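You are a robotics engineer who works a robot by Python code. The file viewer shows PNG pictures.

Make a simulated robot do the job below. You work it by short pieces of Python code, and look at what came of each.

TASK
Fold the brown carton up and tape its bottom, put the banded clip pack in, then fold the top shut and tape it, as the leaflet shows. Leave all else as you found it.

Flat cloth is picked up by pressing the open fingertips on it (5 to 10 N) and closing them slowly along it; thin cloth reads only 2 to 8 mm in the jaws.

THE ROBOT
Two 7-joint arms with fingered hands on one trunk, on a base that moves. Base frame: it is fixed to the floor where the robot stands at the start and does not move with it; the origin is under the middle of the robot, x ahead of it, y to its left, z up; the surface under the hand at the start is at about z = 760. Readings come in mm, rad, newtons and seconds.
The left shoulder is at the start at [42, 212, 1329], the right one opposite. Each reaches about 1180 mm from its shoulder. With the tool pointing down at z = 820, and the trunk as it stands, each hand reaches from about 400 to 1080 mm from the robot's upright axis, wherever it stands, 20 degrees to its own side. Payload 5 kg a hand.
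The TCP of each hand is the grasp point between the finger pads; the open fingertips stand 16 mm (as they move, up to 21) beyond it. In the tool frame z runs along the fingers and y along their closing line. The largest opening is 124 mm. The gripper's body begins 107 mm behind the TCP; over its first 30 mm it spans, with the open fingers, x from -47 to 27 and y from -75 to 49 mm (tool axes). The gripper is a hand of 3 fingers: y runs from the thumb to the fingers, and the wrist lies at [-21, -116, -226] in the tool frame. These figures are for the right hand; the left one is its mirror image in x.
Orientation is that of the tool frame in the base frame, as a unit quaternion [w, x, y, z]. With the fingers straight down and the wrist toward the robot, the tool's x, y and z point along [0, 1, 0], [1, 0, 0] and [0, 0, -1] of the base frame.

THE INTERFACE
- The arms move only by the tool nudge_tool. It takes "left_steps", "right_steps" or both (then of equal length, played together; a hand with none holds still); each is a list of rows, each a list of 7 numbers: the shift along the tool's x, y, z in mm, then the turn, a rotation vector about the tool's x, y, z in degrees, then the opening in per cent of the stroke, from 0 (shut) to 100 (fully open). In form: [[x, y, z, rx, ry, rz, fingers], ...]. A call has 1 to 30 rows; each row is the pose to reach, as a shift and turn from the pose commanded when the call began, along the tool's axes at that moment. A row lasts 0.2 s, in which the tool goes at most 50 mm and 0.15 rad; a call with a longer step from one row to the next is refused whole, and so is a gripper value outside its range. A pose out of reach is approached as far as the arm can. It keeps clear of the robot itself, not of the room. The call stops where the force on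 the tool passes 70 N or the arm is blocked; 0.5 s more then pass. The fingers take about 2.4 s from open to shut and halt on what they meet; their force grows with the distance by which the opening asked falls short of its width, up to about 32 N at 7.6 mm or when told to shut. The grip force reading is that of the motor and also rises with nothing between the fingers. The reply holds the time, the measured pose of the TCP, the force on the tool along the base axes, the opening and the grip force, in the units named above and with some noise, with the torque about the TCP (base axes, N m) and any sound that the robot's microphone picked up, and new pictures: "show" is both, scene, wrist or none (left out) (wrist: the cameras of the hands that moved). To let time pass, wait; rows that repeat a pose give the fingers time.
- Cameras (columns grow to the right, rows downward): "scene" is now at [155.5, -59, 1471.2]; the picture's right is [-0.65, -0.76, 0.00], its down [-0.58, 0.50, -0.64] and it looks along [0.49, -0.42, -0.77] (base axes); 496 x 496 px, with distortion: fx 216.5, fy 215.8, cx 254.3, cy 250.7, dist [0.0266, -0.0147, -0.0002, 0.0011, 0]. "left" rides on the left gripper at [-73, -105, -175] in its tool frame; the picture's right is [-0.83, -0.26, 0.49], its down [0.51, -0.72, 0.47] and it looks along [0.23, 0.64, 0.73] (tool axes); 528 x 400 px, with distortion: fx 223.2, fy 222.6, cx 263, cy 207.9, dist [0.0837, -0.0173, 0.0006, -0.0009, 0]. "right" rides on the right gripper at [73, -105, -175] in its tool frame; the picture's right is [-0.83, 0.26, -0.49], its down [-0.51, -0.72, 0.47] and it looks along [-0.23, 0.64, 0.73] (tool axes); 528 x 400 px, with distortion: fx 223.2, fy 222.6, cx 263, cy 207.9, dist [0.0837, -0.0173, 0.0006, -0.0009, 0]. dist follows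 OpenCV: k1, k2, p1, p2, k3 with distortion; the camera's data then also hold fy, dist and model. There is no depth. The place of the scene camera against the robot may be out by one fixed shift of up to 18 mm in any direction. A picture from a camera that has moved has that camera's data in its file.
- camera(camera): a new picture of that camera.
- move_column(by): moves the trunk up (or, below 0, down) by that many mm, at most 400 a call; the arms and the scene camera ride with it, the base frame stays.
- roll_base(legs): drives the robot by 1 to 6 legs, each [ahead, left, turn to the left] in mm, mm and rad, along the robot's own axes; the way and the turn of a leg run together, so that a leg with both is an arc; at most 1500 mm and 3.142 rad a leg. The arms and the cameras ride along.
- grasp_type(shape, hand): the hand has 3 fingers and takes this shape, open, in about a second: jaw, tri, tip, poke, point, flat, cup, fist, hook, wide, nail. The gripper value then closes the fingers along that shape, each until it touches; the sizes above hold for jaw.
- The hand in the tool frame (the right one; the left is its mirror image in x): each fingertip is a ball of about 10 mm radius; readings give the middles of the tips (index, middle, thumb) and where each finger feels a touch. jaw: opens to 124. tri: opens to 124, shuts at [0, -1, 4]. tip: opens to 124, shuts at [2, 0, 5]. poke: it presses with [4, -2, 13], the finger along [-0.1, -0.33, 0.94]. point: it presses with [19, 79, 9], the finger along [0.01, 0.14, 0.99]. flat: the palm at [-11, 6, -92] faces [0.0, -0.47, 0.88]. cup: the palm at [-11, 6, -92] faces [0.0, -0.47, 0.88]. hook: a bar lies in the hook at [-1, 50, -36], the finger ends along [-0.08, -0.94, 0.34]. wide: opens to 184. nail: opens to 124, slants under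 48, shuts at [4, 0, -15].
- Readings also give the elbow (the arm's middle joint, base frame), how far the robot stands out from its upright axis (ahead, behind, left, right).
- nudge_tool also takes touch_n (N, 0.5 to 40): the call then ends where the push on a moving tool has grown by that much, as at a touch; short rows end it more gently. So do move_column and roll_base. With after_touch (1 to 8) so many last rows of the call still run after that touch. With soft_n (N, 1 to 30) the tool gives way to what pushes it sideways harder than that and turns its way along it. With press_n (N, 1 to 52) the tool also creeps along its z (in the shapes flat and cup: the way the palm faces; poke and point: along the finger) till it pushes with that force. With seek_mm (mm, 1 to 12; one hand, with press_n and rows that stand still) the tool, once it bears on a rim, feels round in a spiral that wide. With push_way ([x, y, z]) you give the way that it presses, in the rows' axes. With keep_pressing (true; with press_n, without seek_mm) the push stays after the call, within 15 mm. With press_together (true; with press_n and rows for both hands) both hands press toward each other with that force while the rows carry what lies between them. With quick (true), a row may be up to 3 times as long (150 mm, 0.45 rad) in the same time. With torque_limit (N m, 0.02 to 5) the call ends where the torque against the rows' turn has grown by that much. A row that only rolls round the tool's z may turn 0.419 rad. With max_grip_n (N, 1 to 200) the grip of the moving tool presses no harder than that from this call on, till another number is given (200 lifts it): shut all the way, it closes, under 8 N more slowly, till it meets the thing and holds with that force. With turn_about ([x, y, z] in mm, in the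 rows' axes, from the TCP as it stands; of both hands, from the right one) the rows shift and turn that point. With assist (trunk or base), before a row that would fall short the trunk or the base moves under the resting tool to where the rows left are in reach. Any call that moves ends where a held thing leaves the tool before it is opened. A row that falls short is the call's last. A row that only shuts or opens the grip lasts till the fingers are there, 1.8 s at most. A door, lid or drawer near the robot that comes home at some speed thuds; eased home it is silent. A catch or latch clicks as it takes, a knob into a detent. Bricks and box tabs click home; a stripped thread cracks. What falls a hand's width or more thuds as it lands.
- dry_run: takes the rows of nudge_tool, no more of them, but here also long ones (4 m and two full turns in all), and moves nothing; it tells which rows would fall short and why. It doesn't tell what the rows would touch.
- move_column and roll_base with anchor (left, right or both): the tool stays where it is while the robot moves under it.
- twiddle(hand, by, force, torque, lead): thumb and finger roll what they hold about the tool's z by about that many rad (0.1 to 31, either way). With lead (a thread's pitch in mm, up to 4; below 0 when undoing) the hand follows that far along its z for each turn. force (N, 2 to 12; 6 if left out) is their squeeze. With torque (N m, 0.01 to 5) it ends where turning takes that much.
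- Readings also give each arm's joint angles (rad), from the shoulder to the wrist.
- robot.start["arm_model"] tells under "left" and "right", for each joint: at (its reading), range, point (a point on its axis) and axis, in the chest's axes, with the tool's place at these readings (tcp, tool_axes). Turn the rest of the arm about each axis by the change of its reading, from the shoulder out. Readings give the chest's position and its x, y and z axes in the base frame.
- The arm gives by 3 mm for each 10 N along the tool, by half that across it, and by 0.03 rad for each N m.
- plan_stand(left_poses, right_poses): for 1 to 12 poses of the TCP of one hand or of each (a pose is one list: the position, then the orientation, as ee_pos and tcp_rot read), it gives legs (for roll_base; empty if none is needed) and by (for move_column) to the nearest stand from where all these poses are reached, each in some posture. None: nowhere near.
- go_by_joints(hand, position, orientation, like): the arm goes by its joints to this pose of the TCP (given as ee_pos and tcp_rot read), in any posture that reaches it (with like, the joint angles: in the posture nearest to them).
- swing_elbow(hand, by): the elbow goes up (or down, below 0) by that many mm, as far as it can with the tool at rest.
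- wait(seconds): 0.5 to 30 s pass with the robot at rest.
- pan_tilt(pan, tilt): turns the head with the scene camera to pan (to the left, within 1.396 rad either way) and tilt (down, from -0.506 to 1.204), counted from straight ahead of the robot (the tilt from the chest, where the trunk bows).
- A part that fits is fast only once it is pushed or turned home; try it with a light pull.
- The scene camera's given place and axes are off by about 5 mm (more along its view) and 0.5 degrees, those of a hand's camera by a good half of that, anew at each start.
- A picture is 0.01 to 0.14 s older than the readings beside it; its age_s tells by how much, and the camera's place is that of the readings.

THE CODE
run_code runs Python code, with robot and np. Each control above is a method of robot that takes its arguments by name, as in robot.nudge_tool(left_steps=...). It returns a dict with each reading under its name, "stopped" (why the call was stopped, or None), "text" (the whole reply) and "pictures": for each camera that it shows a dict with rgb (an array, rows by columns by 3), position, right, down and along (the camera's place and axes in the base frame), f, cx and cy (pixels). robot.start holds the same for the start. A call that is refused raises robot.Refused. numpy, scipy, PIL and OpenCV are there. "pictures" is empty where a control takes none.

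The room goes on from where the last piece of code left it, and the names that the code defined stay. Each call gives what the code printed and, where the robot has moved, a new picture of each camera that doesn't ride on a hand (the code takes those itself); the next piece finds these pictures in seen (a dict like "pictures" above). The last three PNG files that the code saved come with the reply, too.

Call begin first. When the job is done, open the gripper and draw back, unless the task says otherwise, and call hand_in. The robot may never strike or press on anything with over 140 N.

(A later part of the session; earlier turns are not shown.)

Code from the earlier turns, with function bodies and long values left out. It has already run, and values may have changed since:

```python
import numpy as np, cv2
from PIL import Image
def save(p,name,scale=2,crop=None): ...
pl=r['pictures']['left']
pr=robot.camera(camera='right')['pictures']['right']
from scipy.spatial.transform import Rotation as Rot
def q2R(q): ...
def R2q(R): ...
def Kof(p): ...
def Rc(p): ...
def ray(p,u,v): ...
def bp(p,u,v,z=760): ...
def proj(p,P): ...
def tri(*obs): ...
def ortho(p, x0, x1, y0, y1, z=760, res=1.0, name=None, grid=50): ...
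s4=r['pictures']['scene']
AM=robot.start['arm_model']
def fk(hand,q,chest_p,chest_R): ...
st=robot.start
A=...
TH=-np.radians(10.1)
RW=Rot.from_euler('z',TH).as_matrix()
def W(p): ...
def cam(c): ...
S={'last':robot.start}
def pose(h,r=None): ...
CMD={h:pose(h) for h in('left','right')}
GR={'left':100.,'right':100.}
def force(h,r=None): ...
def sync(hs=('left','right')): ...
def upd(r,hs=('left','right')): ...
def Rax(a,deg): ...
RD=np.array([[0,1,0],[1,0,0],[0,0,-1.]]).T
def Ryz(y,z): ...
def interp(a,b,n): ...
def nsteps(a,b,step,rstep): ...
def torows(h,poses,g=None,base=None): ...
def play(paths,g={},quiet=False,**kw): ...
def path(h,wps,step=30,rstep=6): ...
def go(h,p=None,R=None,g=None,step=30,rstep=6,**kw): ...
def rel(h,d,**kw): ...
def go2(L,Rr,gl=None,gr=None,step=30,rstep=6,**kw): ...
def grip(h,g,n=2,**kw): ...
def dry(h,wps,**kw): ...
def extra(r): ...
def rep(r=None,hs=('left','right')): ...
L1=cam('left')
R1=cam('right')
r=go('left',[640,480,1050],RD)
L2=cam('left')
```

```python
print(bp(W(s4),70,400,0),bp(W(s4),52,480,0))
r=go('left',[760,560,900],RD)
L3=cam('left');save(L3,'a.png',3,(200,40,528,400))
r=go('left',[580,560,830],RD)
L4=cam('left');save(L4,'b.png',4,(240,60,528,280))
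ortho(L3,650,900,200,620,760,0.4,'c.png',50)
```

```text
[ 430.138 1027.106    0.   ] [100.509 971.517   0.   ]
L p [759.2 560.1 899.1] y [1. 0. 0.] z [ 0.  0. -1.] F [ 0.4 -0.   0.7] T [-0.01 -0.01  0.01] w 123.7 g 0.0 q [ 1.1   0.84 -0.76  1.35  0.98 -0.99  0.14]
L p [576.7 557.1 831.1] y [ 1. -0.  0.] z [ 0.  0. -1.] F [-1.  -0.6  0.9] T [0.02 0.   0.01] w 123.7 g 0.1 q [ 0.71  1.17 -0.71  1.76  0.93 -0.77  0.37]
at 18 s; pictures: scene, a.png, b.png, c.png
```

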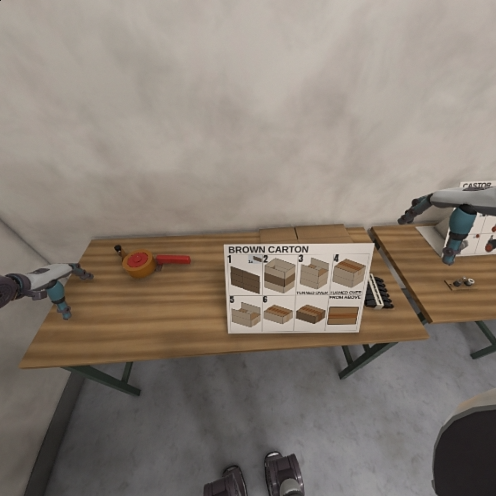

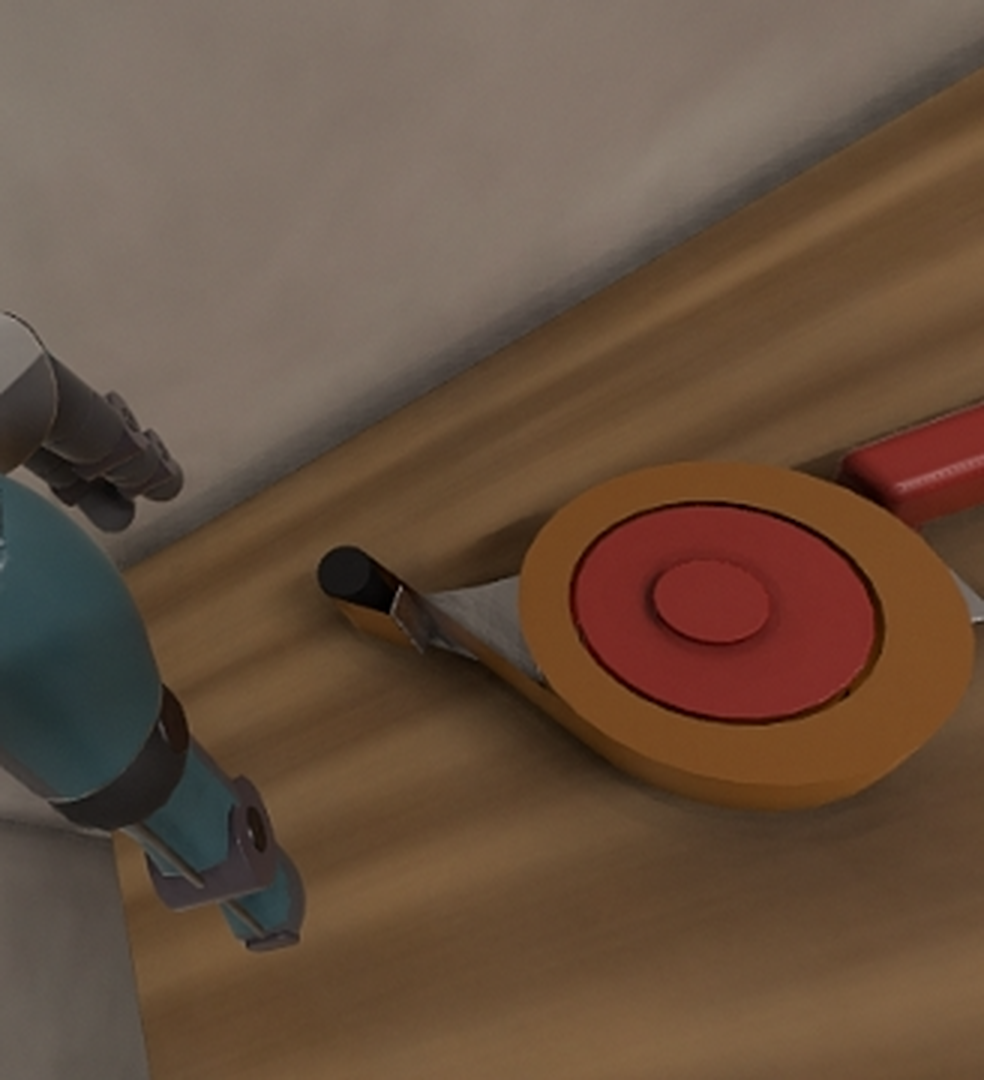

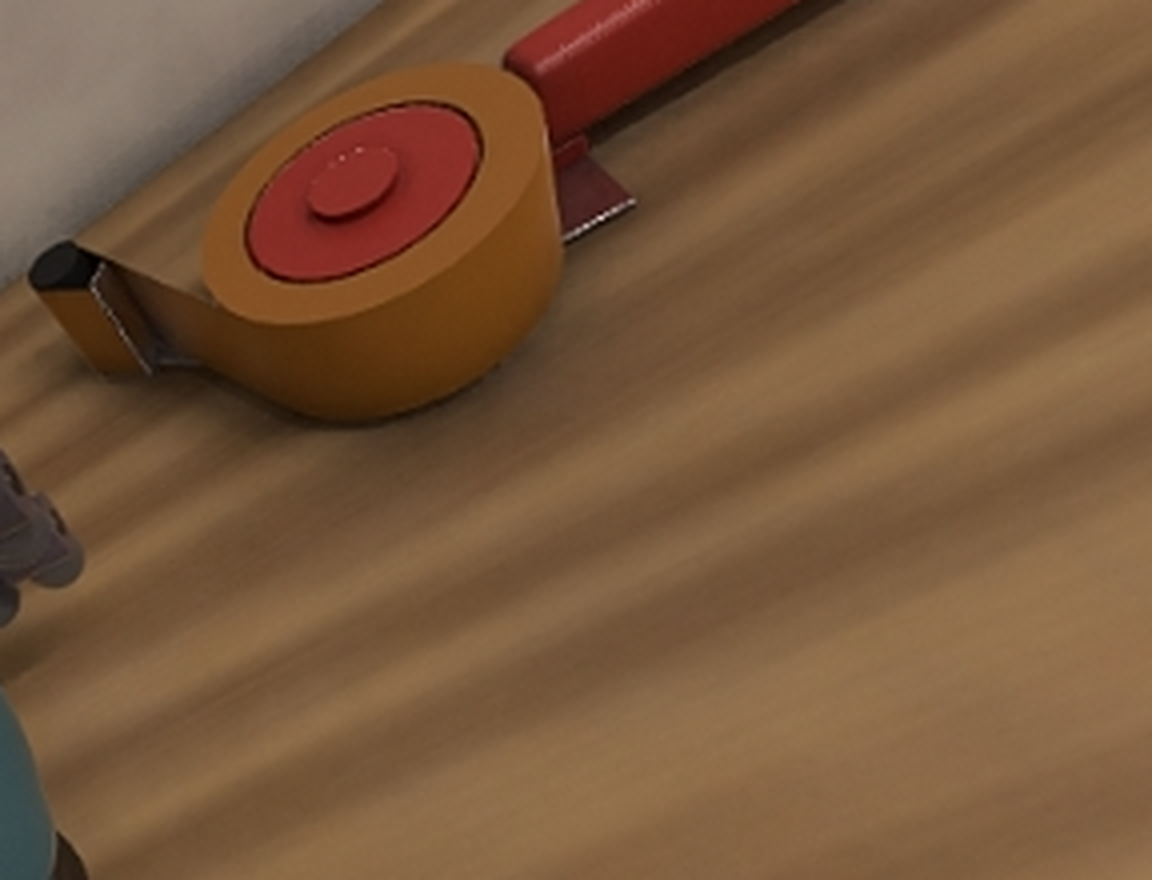

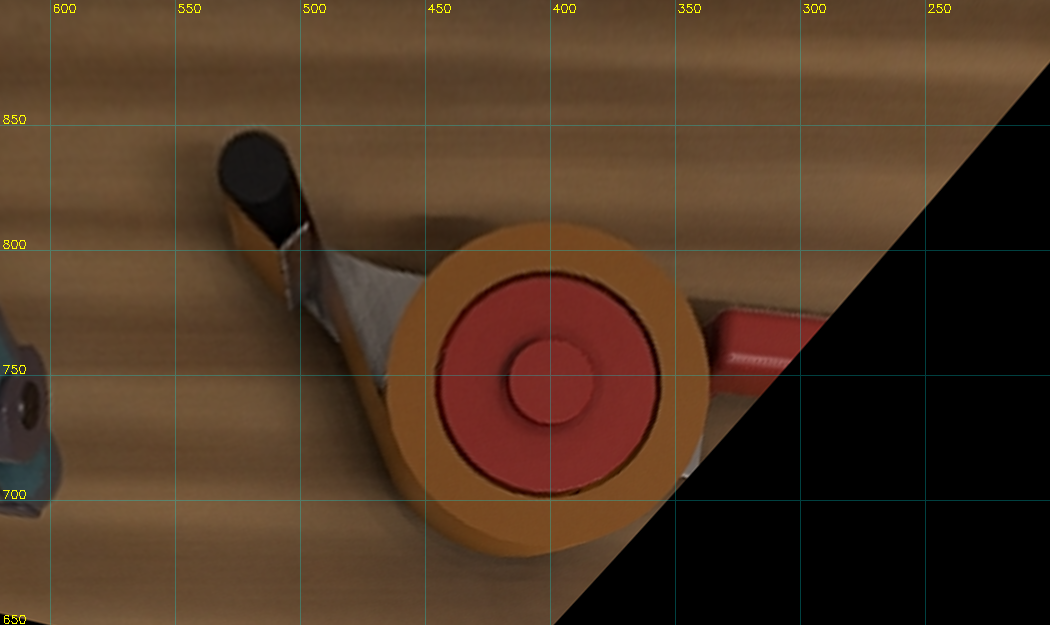

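```python
r=go('left',[600,400,1100],RD)
r=go('right',[560,-330,1130],RD)
r=robot.roll_base(legs=[[0,0,TH],[50,150,0]]);upd(r);print(r['text']);rep()
r=robot.pan_tilt(pan=0,tilt=0.8);s5=W(r['pictures']['scene']);ortho(s5,300,1000,-700,800,760,1.4,'a.png',100)
```

```text
L p [ 599.7  400.5 1101.6] y [ 1.   -0.01  0.  ] z [ 0.  0. -1.] F [ 0.3 -0.4 -1. ] T [0. 0. 0.] w 123.7 g 0.0 q [ 1.11  1.05 -0.65  2.1   0.99 -1.41  0.62]
R p [ 561.9 -330.2 1128.1] y [ 1. -0.  0.] z [ 0.  0. -1.] F [ 0.3 -0.4 -0.2] T [ 0.04  0.02 -0.02] w 123.8 g 0.0 q [ 0.23  2.42 -0.37  2.41  0.84 -0.42  1.7 ]
time: 24.4
left_ee_pos: [776.6, 319.5, 1099.8]
left_tcp_rot: [0.001, 0.819, 0.574, -0.001]
left_contact_force: [-0.4, 1.0, -0.2]
left_wrist_torque: [-0.05, 0.03, -0.04]
left_width: 123.7
left_grip_force: 0.0
left_shape: jaw
left_fingertips: [[-8.9, 71.1, 3.9], [16.4, 72.0, 4.6], [-0.3, -71.6, 1.3]]
left_joint angles: [1.114, 1.054, -0.649, 2.096, 0.99, -1.41, 0.62]
left_elbow: [420.1, 708.3, 1174.4]
right_ee_pos: [494.7, -356.8, 1127.6]
right_tcp_rot: [-0.001, 0.818, 0.575, -0.002]
right_contact_force: [0.5, -0.3, 0.4]
right_wrist_torque: [-0.06, 0.03, -0.02]
right_width: 123.8
right_grip_force: 0.1
right_shape: jaw
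right_fingertips: [[9.7, 70.6, 4.3], [-16.2, 72.2, 5.4], [-0.2, -71.7, 1.7]]
right_joint angles: [0.227, 2.435, -0.372, 2.405, 0.846, -0.407, 1.702]
right_elbow: [86.9, -400.6, 1682.4]
trunk travel left (down, up): [-515.0, 49.0]
robot x, y, heading: [78.8, 143.0, -0.164]
stands out: [759.0, 260.0, 716.0, 620.0]
chest position: [98.7, 141.5, 1335.1]
chest axes: [[0.9416, -0.1608, -0.2957], [0.1675, 0.9859, -0.0025], [0.292, -0.0472, 0.9553]]
head pan, tilt: [-0.25, 0.85]
L p [ 708.5  450.7 1099.8] y [ 0.99 -0.17  0.  ] z [ 0. -0. -1.] F [-0.6  0.9 -0.2] T [-0.05  0.02 -0.04] w 123.7 g 0.0 q [ 1.11  1.05 -0.65  2.1   0.99 -1.41  0.62]
R p [ 549.6 -264.5 1127.6] y [ 0.99 -0.17 -0.  ] z [-0. -0. -1.] F [ 0.5 -0.2  0.4] T [-0.06  0.02 -0.02] w 123.8 g 0.1 q [ 0.23  2.44 -0.37  2.4   0.85 -0.41  1.7 ]
at 26 s; pictures: scene, a.png
```

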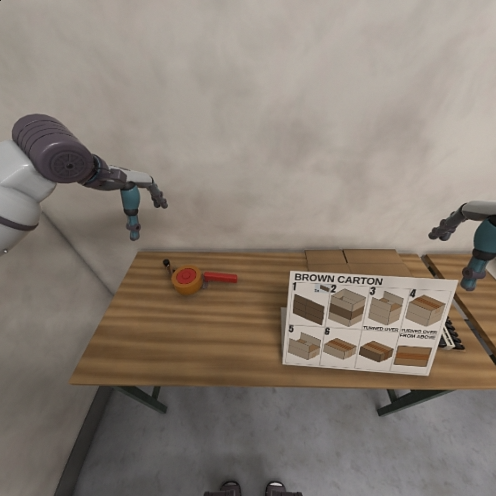

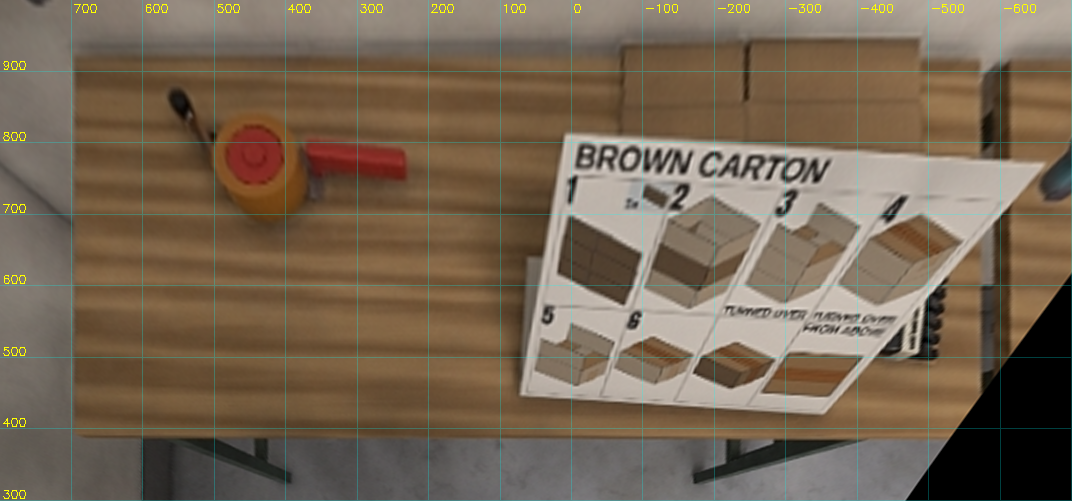

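```python
r=go('left',[890,590,900],RD)
r=go('left',[890,620,850],RD)
G1=cam('left');save(G1,'a.png',5,(320,240,528,400))
r=go('left',[890,620,900],RD)
r=go('left',[850,470,960],RD)
G2=cam('left');ortho(G2,640,860,200,560,812,0.35,'b.png',50)
r=go('left',[860,380,900],RD)
G3=cam('left');ortho(G3,640,860,200,560,800,0.35,'c.png',50)
```

```text
L p [839.7 560.8 930.8] y [ 0.99 -0.05  0.12] z [ 0.12  0.01 -0.99] F [-36.9  -8.5   2.3] T [ 0.27 -1.09 -0.3 ] w 112.6 g 0.1 q [ 0.96  0.95 -0.7   1.64  0.76 -0.98  0.47]
  >> stopped in row 11 (left hand): the force on the tool passed its limit at 80 N (the readings are from after the stop); the commanded pose is now the measured one | left_touch: [-, [15.8, 85.3, -13.3], -] | stops so far: 1, the hardest at 80 N | stopped in row 11 (left hand): the force on the tool passed its limit at 80 N (the readings are from after the stop); the commanded pose is now the measured one
L p [839.7 570.6 913.8] y [ 0.98 -0.07  0.19] z [ 0.19  0.02 -0.98] F [-37.2  -8.5   1.8] T [ 0.23 -1.19 -0.36] w 114.6 g 0.1 q [ 0.91  0.96 -0.68  1.64  0.71 -0.87  0.47]
  >> stopped in row 3 (left hand): the force on the tool passed its limit at 83 N (the readings are from after the stop); the commanded pose is now the measured one | left_touch: [-, [15.5, 87.3, -12.4], -] | stops so far: 2, the hardest at 83 N | stopped in row 3 (left hand): the force on the tool passed its limit at 83 N (the readings are from after the stop); the commanded pose is now the measured one
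L p [840.3 575.1 912. ] y [ 0.98 -0.09  0.19] z [ 0.19  0.02 -0.98] F [-38.   -9.3   1.8] T [ 0.26 -1.17 -0.47] w 115.0 g 0.0 q [ 0.91  0.96 -0.68  1.63  0.73 -0.85  0.44]
  >> stopped in row 3 (left hand): the force on the tool passed its limit at 81 N (the readings are from after the stop); the commanded pose is now the measured one | left_touch: [-, [17.1, 85.9, -12.1], -] | stops so far: 3, the hardest at 83 N | stopped in row 3 (left hand): the force on the tool passed its limit at 81 N (the readings are from after the stop); the commanded pose is now the measured one
L p [838.5 521.8 937.7] y [0.99 0.16 0.06] z [ 0.07 -0.03 -1.  ] F [-39.3   5.2   5.9] T [ 0.09 -1.28  1.73] w 116.7 g 0.1 q [ 0.98  0.85 -0.68  1.68  0.62 -1.18  0.73]
  >> stopped in row 4 (left hand): the force on the tool passed its limit at 73 N (the readings are from after the stop); the commanded pose is now the measured one | left_touch: [-, [16.7, 89.9, -13.8], -] | stops so far: 4, the hardest at 83 N | stopped in row 4 (left hand): the force on the tool passed its limit at 73 N (the readings are from after the stop); the commanded pose is now the measured one
L p [838.5 403.3 901.7] y [0.99 0.09 0.07] z [ 0.07 -0.02 -1.  ] F [-33.1  -0.3   0.2] T [-0.02 -0.64  0.48] w 120.8 g 0.1 q [ 0.98  0.71 -0.76  1.71  0.48 -1.22  0.79]
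  >> stopped in row 5 (left hand): the force on the tool passed its limit at 71 N (the readings are from after the stop); the commanded pose is now the measured one | left_touch: [-, [3.9, 87.9, -13.7], -] | stops so far: 5, the hardest at 83 N | stopped in row 5 (left hand): the force on the tool passed its limit at 71 N (the readings are from after the stop); the commanded pose is now the measured one
at 36 s; hardest force stop 83 N; pictures: scene, a.png, b.png, c.png
```

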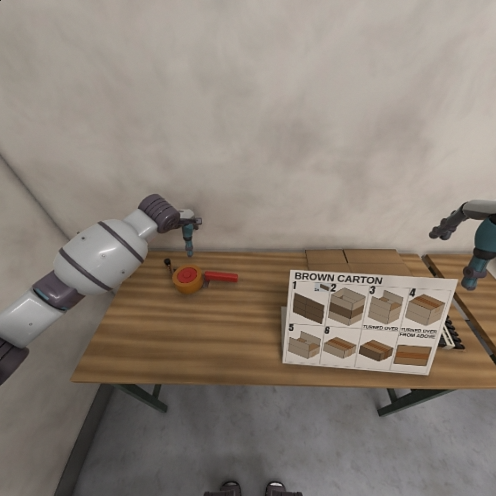

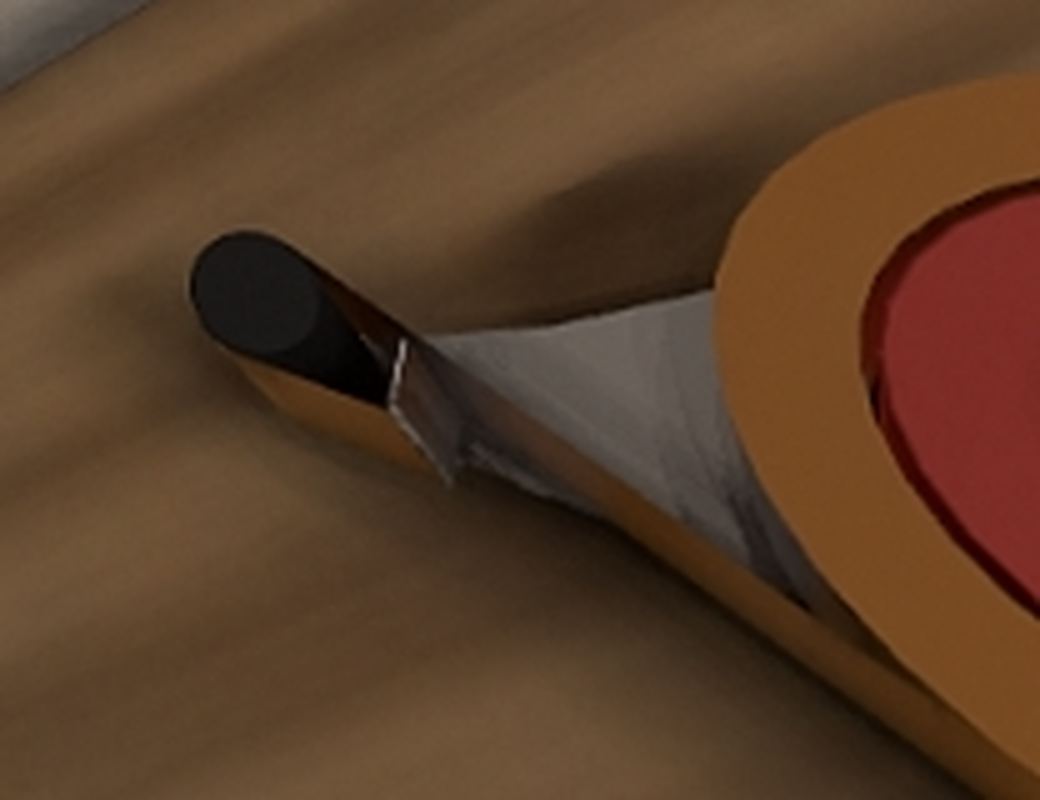

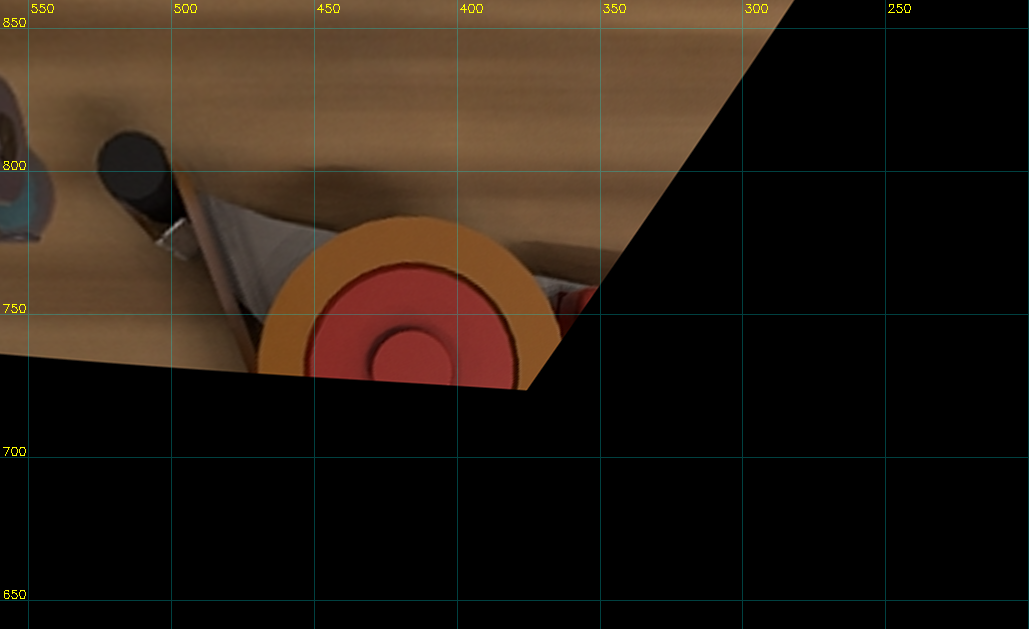

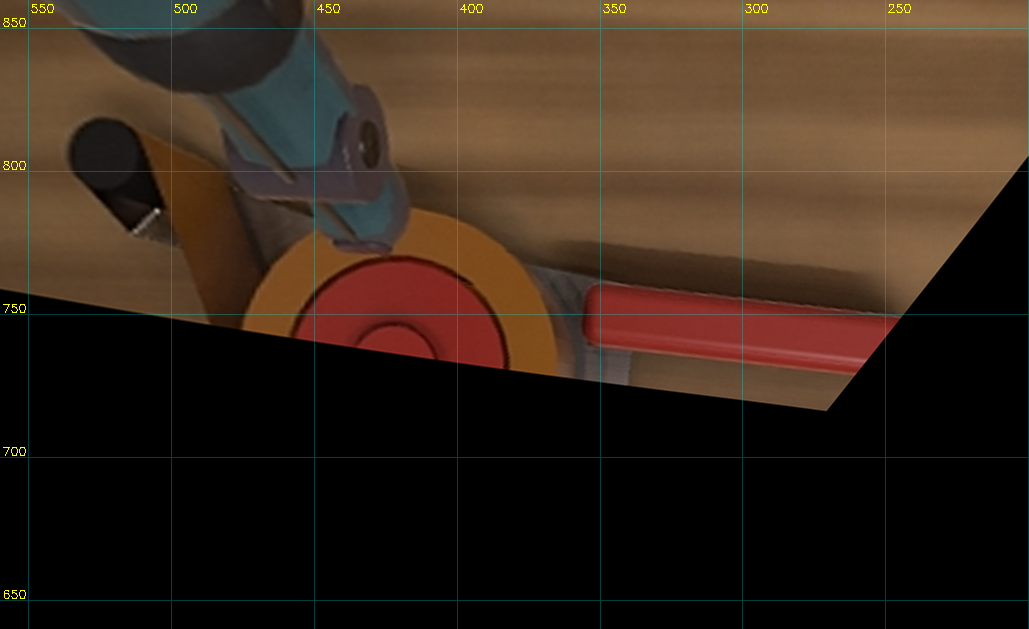

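```python
class Stop(Exception): pass
WALL=925
HANDPTS=np.array([[0,91,15],[0,-83,15],[37,91,-20],[-37,91,-20],[37,-83,-20],[-37,-83,-20]],float)
def play(paths,g={},quiet=False,wallok=False,**kw):
    n=len(next(iter(paths.values())))
    if not wallok:
        for h,ps in paths.items():
            for p,R in ps:
                sx=1 if h=='right' else -1
                pts=np.vstack([HANDPTS,[[sx*73,-105,-175]]])
                if (p+pts@R.T)[:,0].max()>WALL-12: raise Stop('path too near the wall '+h+str(p))
    for i in range(0,n,30):
        args={}
        for h,ps in paths.items():
            gi=g.get(h)
            if hasattr(gi,'__len__'): gi=gi[i:i+30]
            args[h+'_steps']=torows(h,ps[i:i+30],gi)
        r=robot.nudge_tool(**args,**kw);S['last']=r
        for h,ps in paths.items():
            GR[h]=args[h+'_steps'][-1][6]; CMD[h]=ps[i:i+30][-1]
            m=pose(h)
            if r['stopped'] or any(k in kw for k in('press_n','soft_n')): CMD[h]=m
            elif np.linalg.norm(m[0]-CMD[h][0])>14:
                print('!! far from aim',h,(m[0]-CMD[h][0]).round(1)); CMD[h]=m; r['stopped']='short'
        if r['stopped']: break
    bad=r['stopped'] and not ('touch_n' in kw and 'touch' in r['stopped'] and 'limit' not in r['stopped'])
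    if not quiet or bad: rep(r,list(paths))
    if bad: raise Stop(r['stopped'])
    return r
def rep(r=None,hs=('left','right')):
    r=r or S['last']
    for h in hs:
        p,R=pose(h,r)
        print(h[0].upper(),'p',p.round(1),'y',R[:,1].round(2),'z',R[:,2].round(2),'F',force(h,r).round(1),'T',(RW.T@np.array(r[h+'_wrist_torque'])).round(2),'w',r[h+'_width'],'g',r[h+'_grip_force'],'q',np.round(r[h+'_joint angles'],2))
    ex=[e for e in extra(r) if not e.startswith('stops so far')]
    if r['stopped'] and not any(r['stopped'] in e for e in ex): ex.append(r['stopped'])
    if ex: print('  >>',' | '.join(ex))
r=rel('left',[-60,0,10],step=20,wallok=True)
r=go('left',[700,380,950],RD)
G4=cam('left');ortho(G4,640,860,200,560,800,0.35,'c.png',50)
```

```text
L p [786.6 407.2 915.2] y [1.   0.06 0.04] z [ 0.04 -0.02 -1.  ] F [-0.1 -0.9  0.2] T [ 0.    0.   -0.02] w 118.6 g 0.1 q [ 0.95  0.79 -0.75  1.86  0.53 -1.29  0.81]
L p [708.6 385.6 954.9] y [ 1.   -0.03 -0.04] z [-0.04  0.01 -1.  ] F [ 0.3 -0.   0.5] T [ 0.    0.   -0.01] w 118.1 g 0.0 q [ 0.95  0.86 -0.74  2.06  0.64 -1.44  0.81]
at 39 s; pictures: scene, c.png
```

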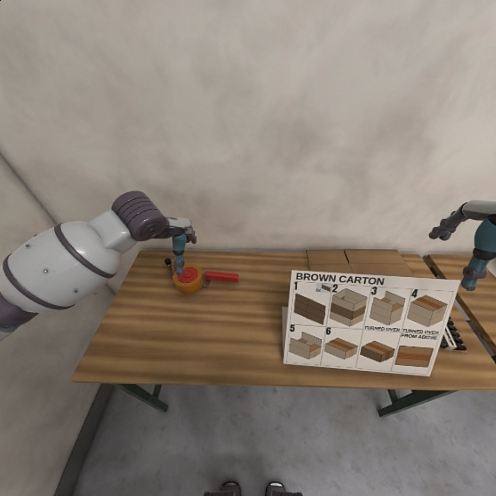

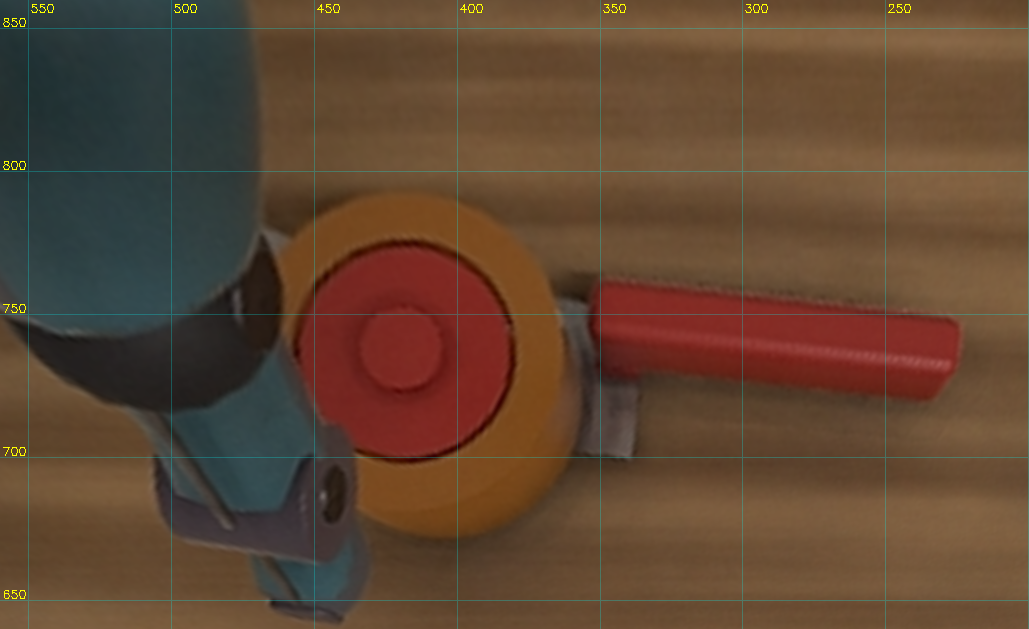

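```python
def T2(*obs):
    o2=[]
    for p,x,y,z in obs:
        u,v=proj(p,[x,y,z])[0];o2.append((p,u,v))
    return tri(*o2)
print('roller top',T2((G2,802,514,812),(G3,806,523,800),(L3,834,519,760)), tri((G1,320+255/5,240+292/5),(L4,240+60/4,60+265/4),(L3,200+346/3,40+571/3)))
print('hub',T2((G2,730.5,416,812),(G4,738,419.5,800),(L3,747,400,760)))
print('blade tip top',tri((G1,320+391/5,240+400/5),(L4,240+94/4,60+283/4),(L3,200+392/3,40+611/3)))
print('blade tip bot',tri((G1,320+451/5,240+484/5),(L4,240+152/4,60+373/4),(L3,200+423/3,40+652/3)))
print('blade root top',tri((G1,320+404/5,240+342/5),(L4,240+104/4,60+264/4),(L3,200+401/3,40+587/3)))
ims=[ortho(p,660,840,200,550,804,0.5,None,50) for p in (G3,G4,L2,L4)]
Image.fromarray(np.vstack([np.hstack(ims[:2]),np.hstack(ims[2:])])).save('a.png')
```

```text
roller top (array([801.971, 513.088, 814.212]), [0.6, 0.5, 0.6]) (array([802.757, 512.371, 809.413]), [0.6, 0.1, 0.6])
hub (array([730.971, 415.243, 815.22 ]), [1.1, 1.2, 0.6])
blade tip top (array([776.188, 503.297, 810.573]), [0.3, 0.1, 0.4])
blade tip bot (array([775.138, 503.856, 760.138]), [0.5, 0.4, 0.8])
blade root top (array([783.602, 495.751, 810.149]), [0.6, 1.0, 0.9])
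at 39 s; pictures: a.png
```

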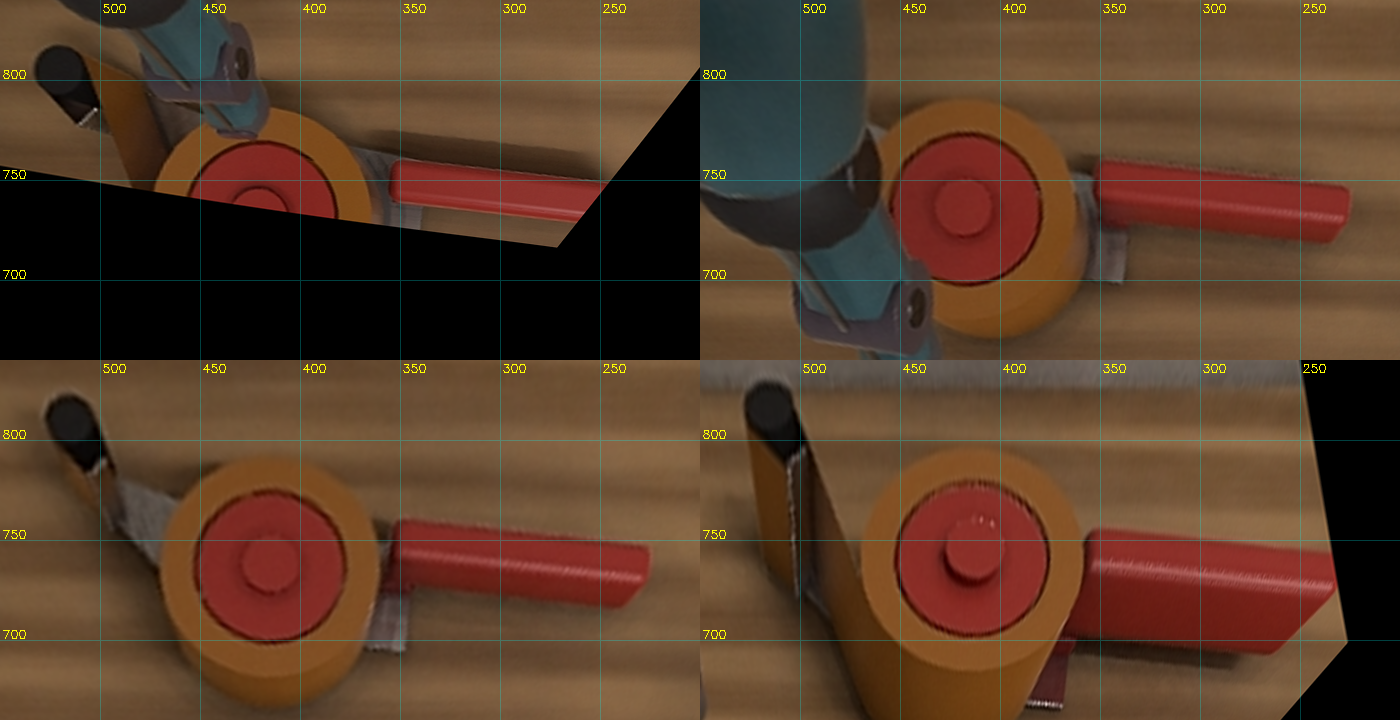

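```python
def go(h,p=None,R=None,g=None,step=30,rstep=6,keep=False,**kw):
    if not keep: sync([h])
    return play({h:path(h,[(p,R)],step,rstep)},{h:g},**kw)
def gow(h,wps,g=None,step=30,rstep=6,keep=False,**kw):
    if not keep: sync([h])
    return play({h:path(h,wps,step,rstep)},{h:g},**kw)
def rel(h,d,**kw): return go(h,CMD[h][0]+np.array(d,float),keep=True,**kw)
def go2(L,Rr,gl=None,gr=None,step=30,rstep=6,keep=False,**kw):
    if not keep: sync()
    T={}
    for h,w in(('left',L),('right',Rr)):
        T[h]=(np.array(w[0],float) if w[0] is not None else CMD[h][0], w[1] if w[1] is not None else CMD[h][1])
    n=max(nsteps(CMD[h],T[h],step,rstep) for h in T)
    return play({h:interp(CMD[h],T[h],n) for h in T},{'left':gl,'right':gr},**kw)
GUN0=dict(o=np.array([802.3,512.7,785.]),X=np.array([-0.092,-0.996,0]),Y=np.array([-0.996,0.092,0]))
r=go('left',[720,300,960],Rax('z',-60)@RD,g=100)
C1=cam('left');save(C1,'a.png')
r=go('left',[770,120,880],Rax('z',-70)@RD)
C2=cam('left');save(C2,'b.png')
```

```text
L p [720.7 301.8 959.3] y [ 0.5  -0.87 -0.  ] z [-0.  0. -1.] F [ 0.1  0.  -0.3] T [ 0.01  0.02 -0.02] w 118.1 g 0.1 q [ 1.09  0.79 -0.82  1.84  1.26 -1.19 -0.29]
L p [770.6 116.5 882.6] y [ 0.35 -0.94  0.  ] z [ 0. -0. -1.] F [-1.   0.1 -0.5] T [ 0.03  0.02 -0.03] w 118.1 g 0.0 q [ 1.16  0.42 -0.98  1.53  1.16 -1.15 -0.41]
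at 43 s; pictures: scene, a.png, b.png
```

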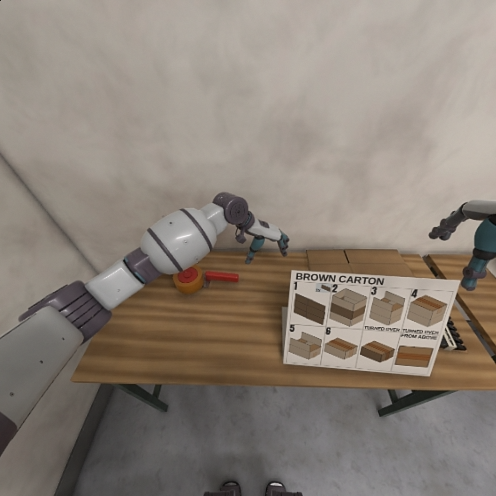

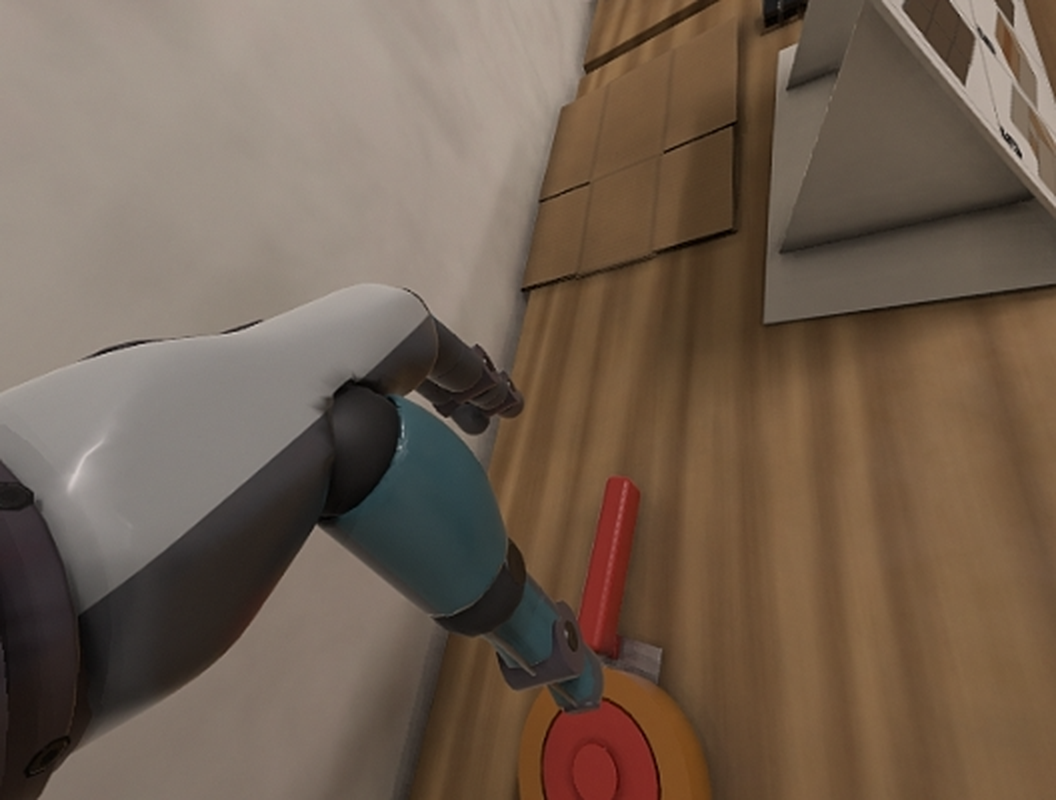

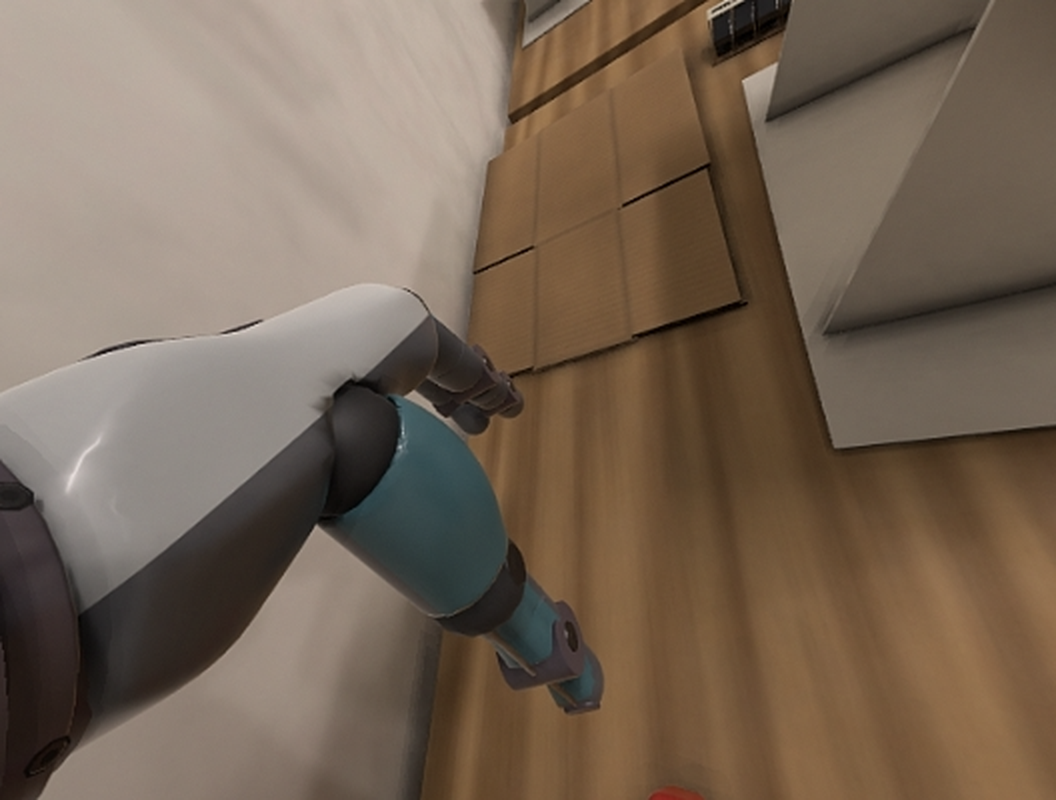

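```python
print(S['last']['left_fingertips'])
r=grip('left',60);r=grip('left',100);print(r['left_fingertips'])
L1w=L1;plw=W(pl);prw=W(pr)
print('near slot outer',tri((C1,735/2,124/2),(C2,709/2,165/2)))
print('near slot inner',tri((C1,663/2,153/2),(C2,622/2,207/2),(L1,1038/2,606/2)))
print('far slot inner',tri((C1,589/2,183/2),(C2,533/2,247/2),(L1,941/2,480/2),(plw,990/2,368/2)))
print('far slot outer',tri((C1,540/2,201/2),(C2,473/2,273/2),(L1,881/2,399/2),(plw,902/2,275/2)))
print('near left',tri((C1,734/2,229/2),(C2,741/2,300/2),(L1,836/2,780/2)))
print('far left',tri((C1,524/2,288/2),(L1,703/2,459/2),(plw,657/2,380/2)))
print('left crease near',tri((C1,655/2,255/2),(C2,632/2,340/2),(L1,779/2,648/2),(plw,745/2,615/2)))
print('left crease far',tri((C1,579/2,274/2),(C2,534/2,369/2),(L1,731/2,537/2),(plw,688/2,472/2)))
print('near right',tri((C2,681/2,52/2),(R1,457/2,521/2),(prw,523/2,474/2)))
print('far right',tri((C2,488/2,162/2),(C1,561/2,107/2),(s5,*proj(s5,[945,-487,760])[0])))
print('leaflet foot',bp(C2,836/2,447/2),bp(C2,742/2,80/2),bp(C1,764/2,322/2))
ortho(C2,600,950,-620,100,775,0.7,'a.png',50)
save(C2,'b.png',6,(230,110,400,210))
```

```text
[[-8.7, 67.1, 5.1], [16.5, 71.4, 5.5], [-0.8, -72.1, 2.2]]
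L p [769.2 116.6 882.9] y [ 0.35 -0.94  0.  ] z [ 0. -0. -1.] F [-0.4  0.5  0.9] T [-0.01  0.01  0.  ] w 74.6 g 0.0 q [ 1.16  0.42 -0.98  1.53  1.16 -1.15 -0.41]
L p [769.1 116.6 883. ] y [ 0.35 -0.94  0.  ] z [ 0. -0. -1.] F [ 0.4 -0.9 -0.1] T [-0.    0.01 -0.02] w 123.0 g 0.0 q [ 1.16  0.42 -0.98  1.53  1.16 -1.15 -0.41]
[[-8.0, 69.3, 4.8], [15.5, 70.8, 5.0], [-0.1, -72.2, 1.8]]
near slot outer (array([ 652.55, -247.81,  765.86]), [0.1, 0.1])
near slot inner (array([ 736.261, -236.113,  773.058]), [2.0, 1.3, 3.3])
far slot inner (array([ 836.24 , -235.953,  773.422]), [0.2, 0.9, 0.6, 0.9])
far slot outer (array([ 918.328, -237.904,  773.903]), [1.9, 0.9, 1.7, 1.0])
near left (array([655.008, -72.644, 765.493]), [1.8, 1.0, 1.3])
far left (array([918.836, -74.248, 765.628]), [3.9, 2.9, 1.9])
left crease near (array([739.07 , -71.009, 762.03 ]), [3.1, 1.3, 0.7, 1.8])
left crease far (array([833.448, -70.475, 765.544]), [2.5, 0.8, 1.2, 1.0])
near right (array([ 653.28 , -472.704,  768.43 ]), [2.3, 1.6, 3.0])
far right (array([ 921.391, -468.495,  776.91 ]), [3.0, 2.3, 4.9])
leaflet foot [629.941  54.684 760.   ] [ 605.681 -364.893  760.   ] [630.026  53.483 760.   ]
at 46 s; pictures: scene, a.png, b.png
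```

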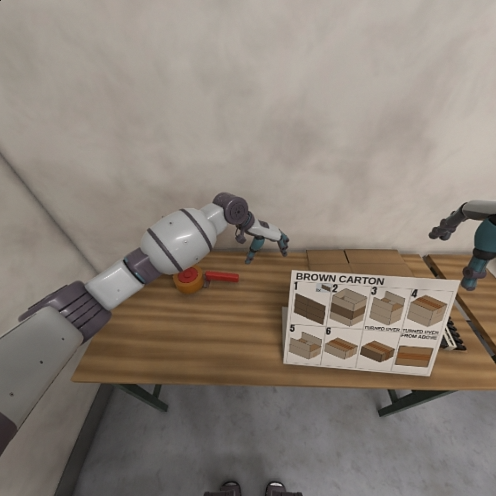

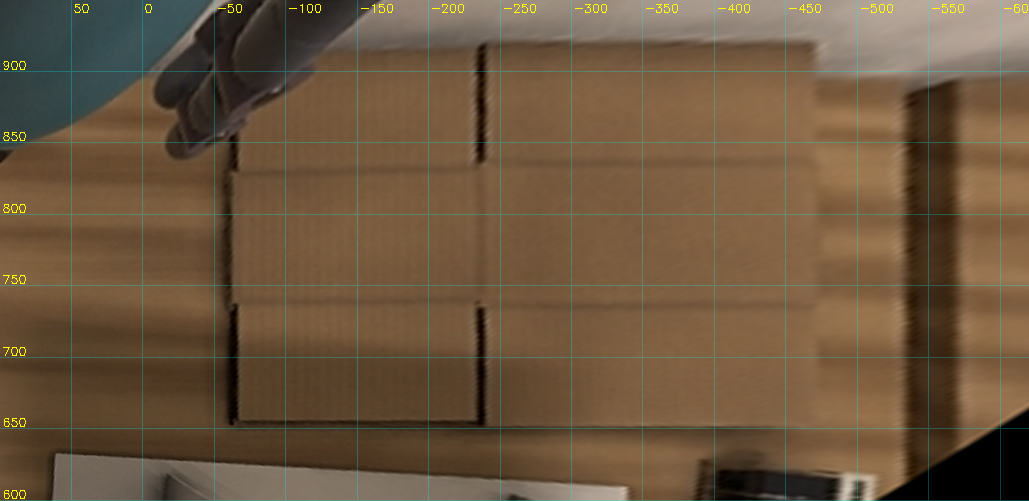

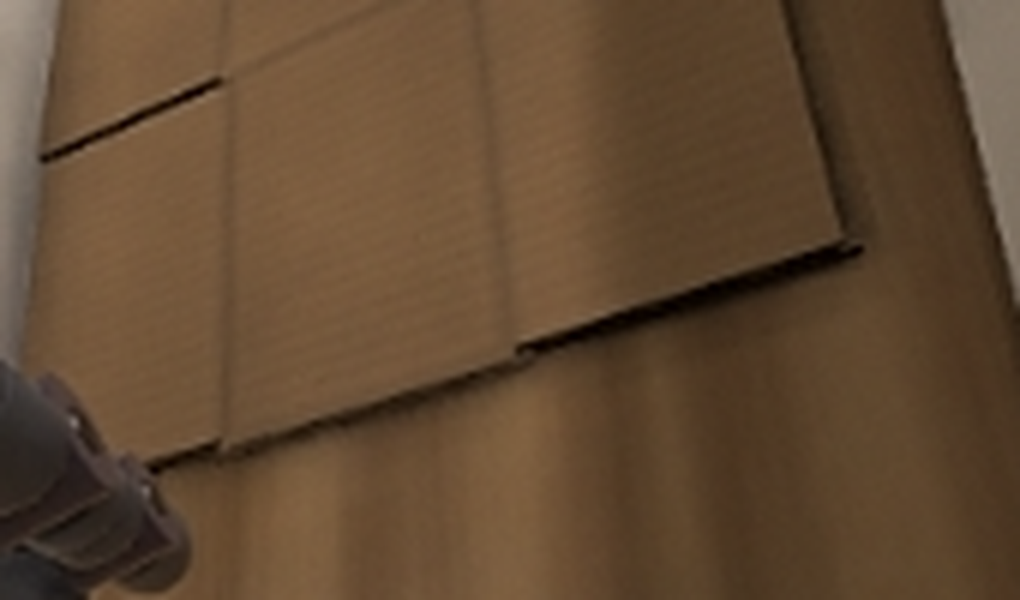

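```python
r=go('left',[720,250,900],RD,g=35)
r=go('left',[600,250,800],RD)
print(r['left_fingertips'])
r=go('left',[600,250,765],RD,step=5,touch_n=3)
print(r['text'])
r=go('left',[600,250,860],RD)
def gunpt(G,X,Y,Z=0): return G['o']+X*G['X']+Y*G['Y']+Z*np.cross(G['X'],G['Y'])
pg=gunpt(GUN0,192,38);Rg=Ryz(-GUN0['Y'],[0,0,-1]);print(pg)
r=go('left',pg+[0,0,60],Rg,g=45)
A=cam('left');save(A,'a.png')
```

```text
L p [720.7 252.6 898.7] y [1. 0. 0.] z [ 0.  0. -1.] F [0.1 0.7 0. ] T [-0.02 -0.02  0.  ] w 41.8 g 0.0 q [ 0.91  0.57 -0.82  1.98  0.34 -1.52  0.89]
L p [600.1 250.4 802. ] y [ 1.  0. -0.] z [-0.   -0.01 -1.  ] F [-0.9 -0.9  0.5] T [-0.    0.01  0.  ] w 41.8 g 0.1 q [ 0.67  0.66 -0.91  2.13  0.15 -1.43  1.03]
[[-7.7, 31.0, 4.7], [15.9, 30.7, 3.7], [0.4, -33.4, 3.8]]
L p [600.2 250.6 777. ] y [ 1. -0. -0.] z [-0.  0. -1.] F [0.1 0.9 1.3] T [-0.04 -0.03  0.  ] w 41.8 g 0.0 q [ 0.65  0.65 -0.92  2.09  0.13 -1.38  1.02]
  >> left_touch: [[-12.7, 33.4, 17.2], -, -] | stopped in row 7 (left hand): the force on the tool changed by as much as was asked; the commanded pose now lies on the row's line, as far along as the tool got
Traceback (most recent call last):
  File "code14", line 5, in <module>
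    r=go('left',[600,250,765],RD,step=5,touch_n=3)
  File "code12", line 4, in go
    return play({h:path(h,[(p,R)],step,rstep)},{h:g},**kw)
  File "code10", line 29, in play
    if bad: raise Stop(r['stopped'])
            ^^^^^^^^^^^^^^^^^^^^^^^^
Stop: stopped in row 7 (left hand): the force on the tool changed by as much as was asked; the commanded pose now lies on the row's line, as far along as the tool got
at 53 s; pictures: scene
```

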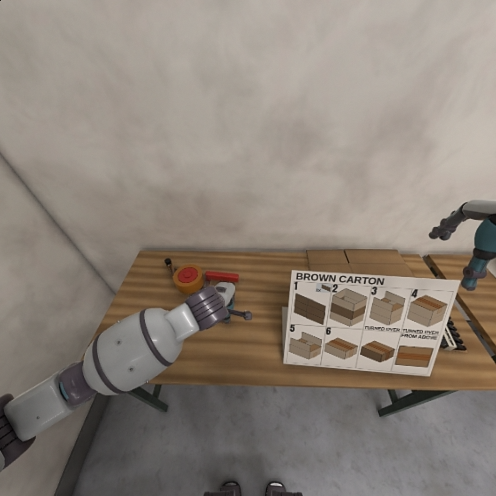

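```python
def play(paths,g={},quiet=False,wallok=False,**kw):
    n=len(next(iter(paths.values())))
    if not wallok:
        for h,ps in paths.items():
            for p,R in ps:
                sx=1 if h=='right' else -1
                pts=np.vstack([HANDPTS,[[sx*73,-105,-175]]])
                if (p+pts@R.T)[:,0].max()>WALL-12: raise Stop('path too near the wall '+h+str(p))
    for i in range(0,n,30):
        args={}
        for h,ps in paths.items():
            gi=g.get(h)
            if hasattr(gi,'__len__'): gi=gi[i:i+30]
            args[h+'_steps']=torows(h,ps[i:i+30],gi)
        r=robot.nudge_tool(**args,**kw);S['last']=r
        for h,ps in paths.items():
            GR[h]=args[h+'_steps'][-1][6]; CMD[h]=ps[i:i+30][-1]
            m=pose(h)
            if r['stopped'] or any(k in kw for k in('press_n','soft_n')): CMD[h]=m
            elif np.linalg.norm(m[0]-CMD[h][0])>14:
                print('!! far from aim',h,(m[0]-CMD[h][0]).round(1)); CMD[h]=m; r['stopped']='short'
        if r['stopped']: break
    bad=r['stopped'] and not ('as much as was asked' in r['stopped'])
    if not quiet or bad: rep(r,list(paths))
    if bad: raise Stop(r['stopped'])
    return r
r=go('left',[600,250,860],RD)
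def gunpt(G,X,Y,Z=0): return G['o']+X*G['X']+Y*G['Y']+Z*np.cross(G['X'],G['Y'])
pg=gunpt(GUN0,192,38);Rg=Ryz(-GUN0['Y'],[0,0,-1]);print(pg)
r=go('left',pg+[0,0,60],Rg,g=45)
A=cam('left');save(A,'a.png')
```

```text
L p [601.2 252.7 860.1] y [ 1. -0.  0.] z [ 0.  0. -1.] F [0.7 0.1 0.9] T [ 0.02 -0.03  0.01] w 42.6 g 0.1 q [ 0.72  0.66 -0.86  2.21  0.22 -1.54  1.  ]
[746.788 324.964 785.   ]
L p [743.6 321.7 845.2] y [ 1.   -0.09  0.  ] z [ 0.  0. -1.] F [-0.2  0.2 -0.3] T [-0.01  0.02 -0.02] w 53.0 g 0.0 q [ 0.86  0.69 -0.81  1.87  0.44 -1.26  0.75]
at 55 s; pictures: scene, a.png
```

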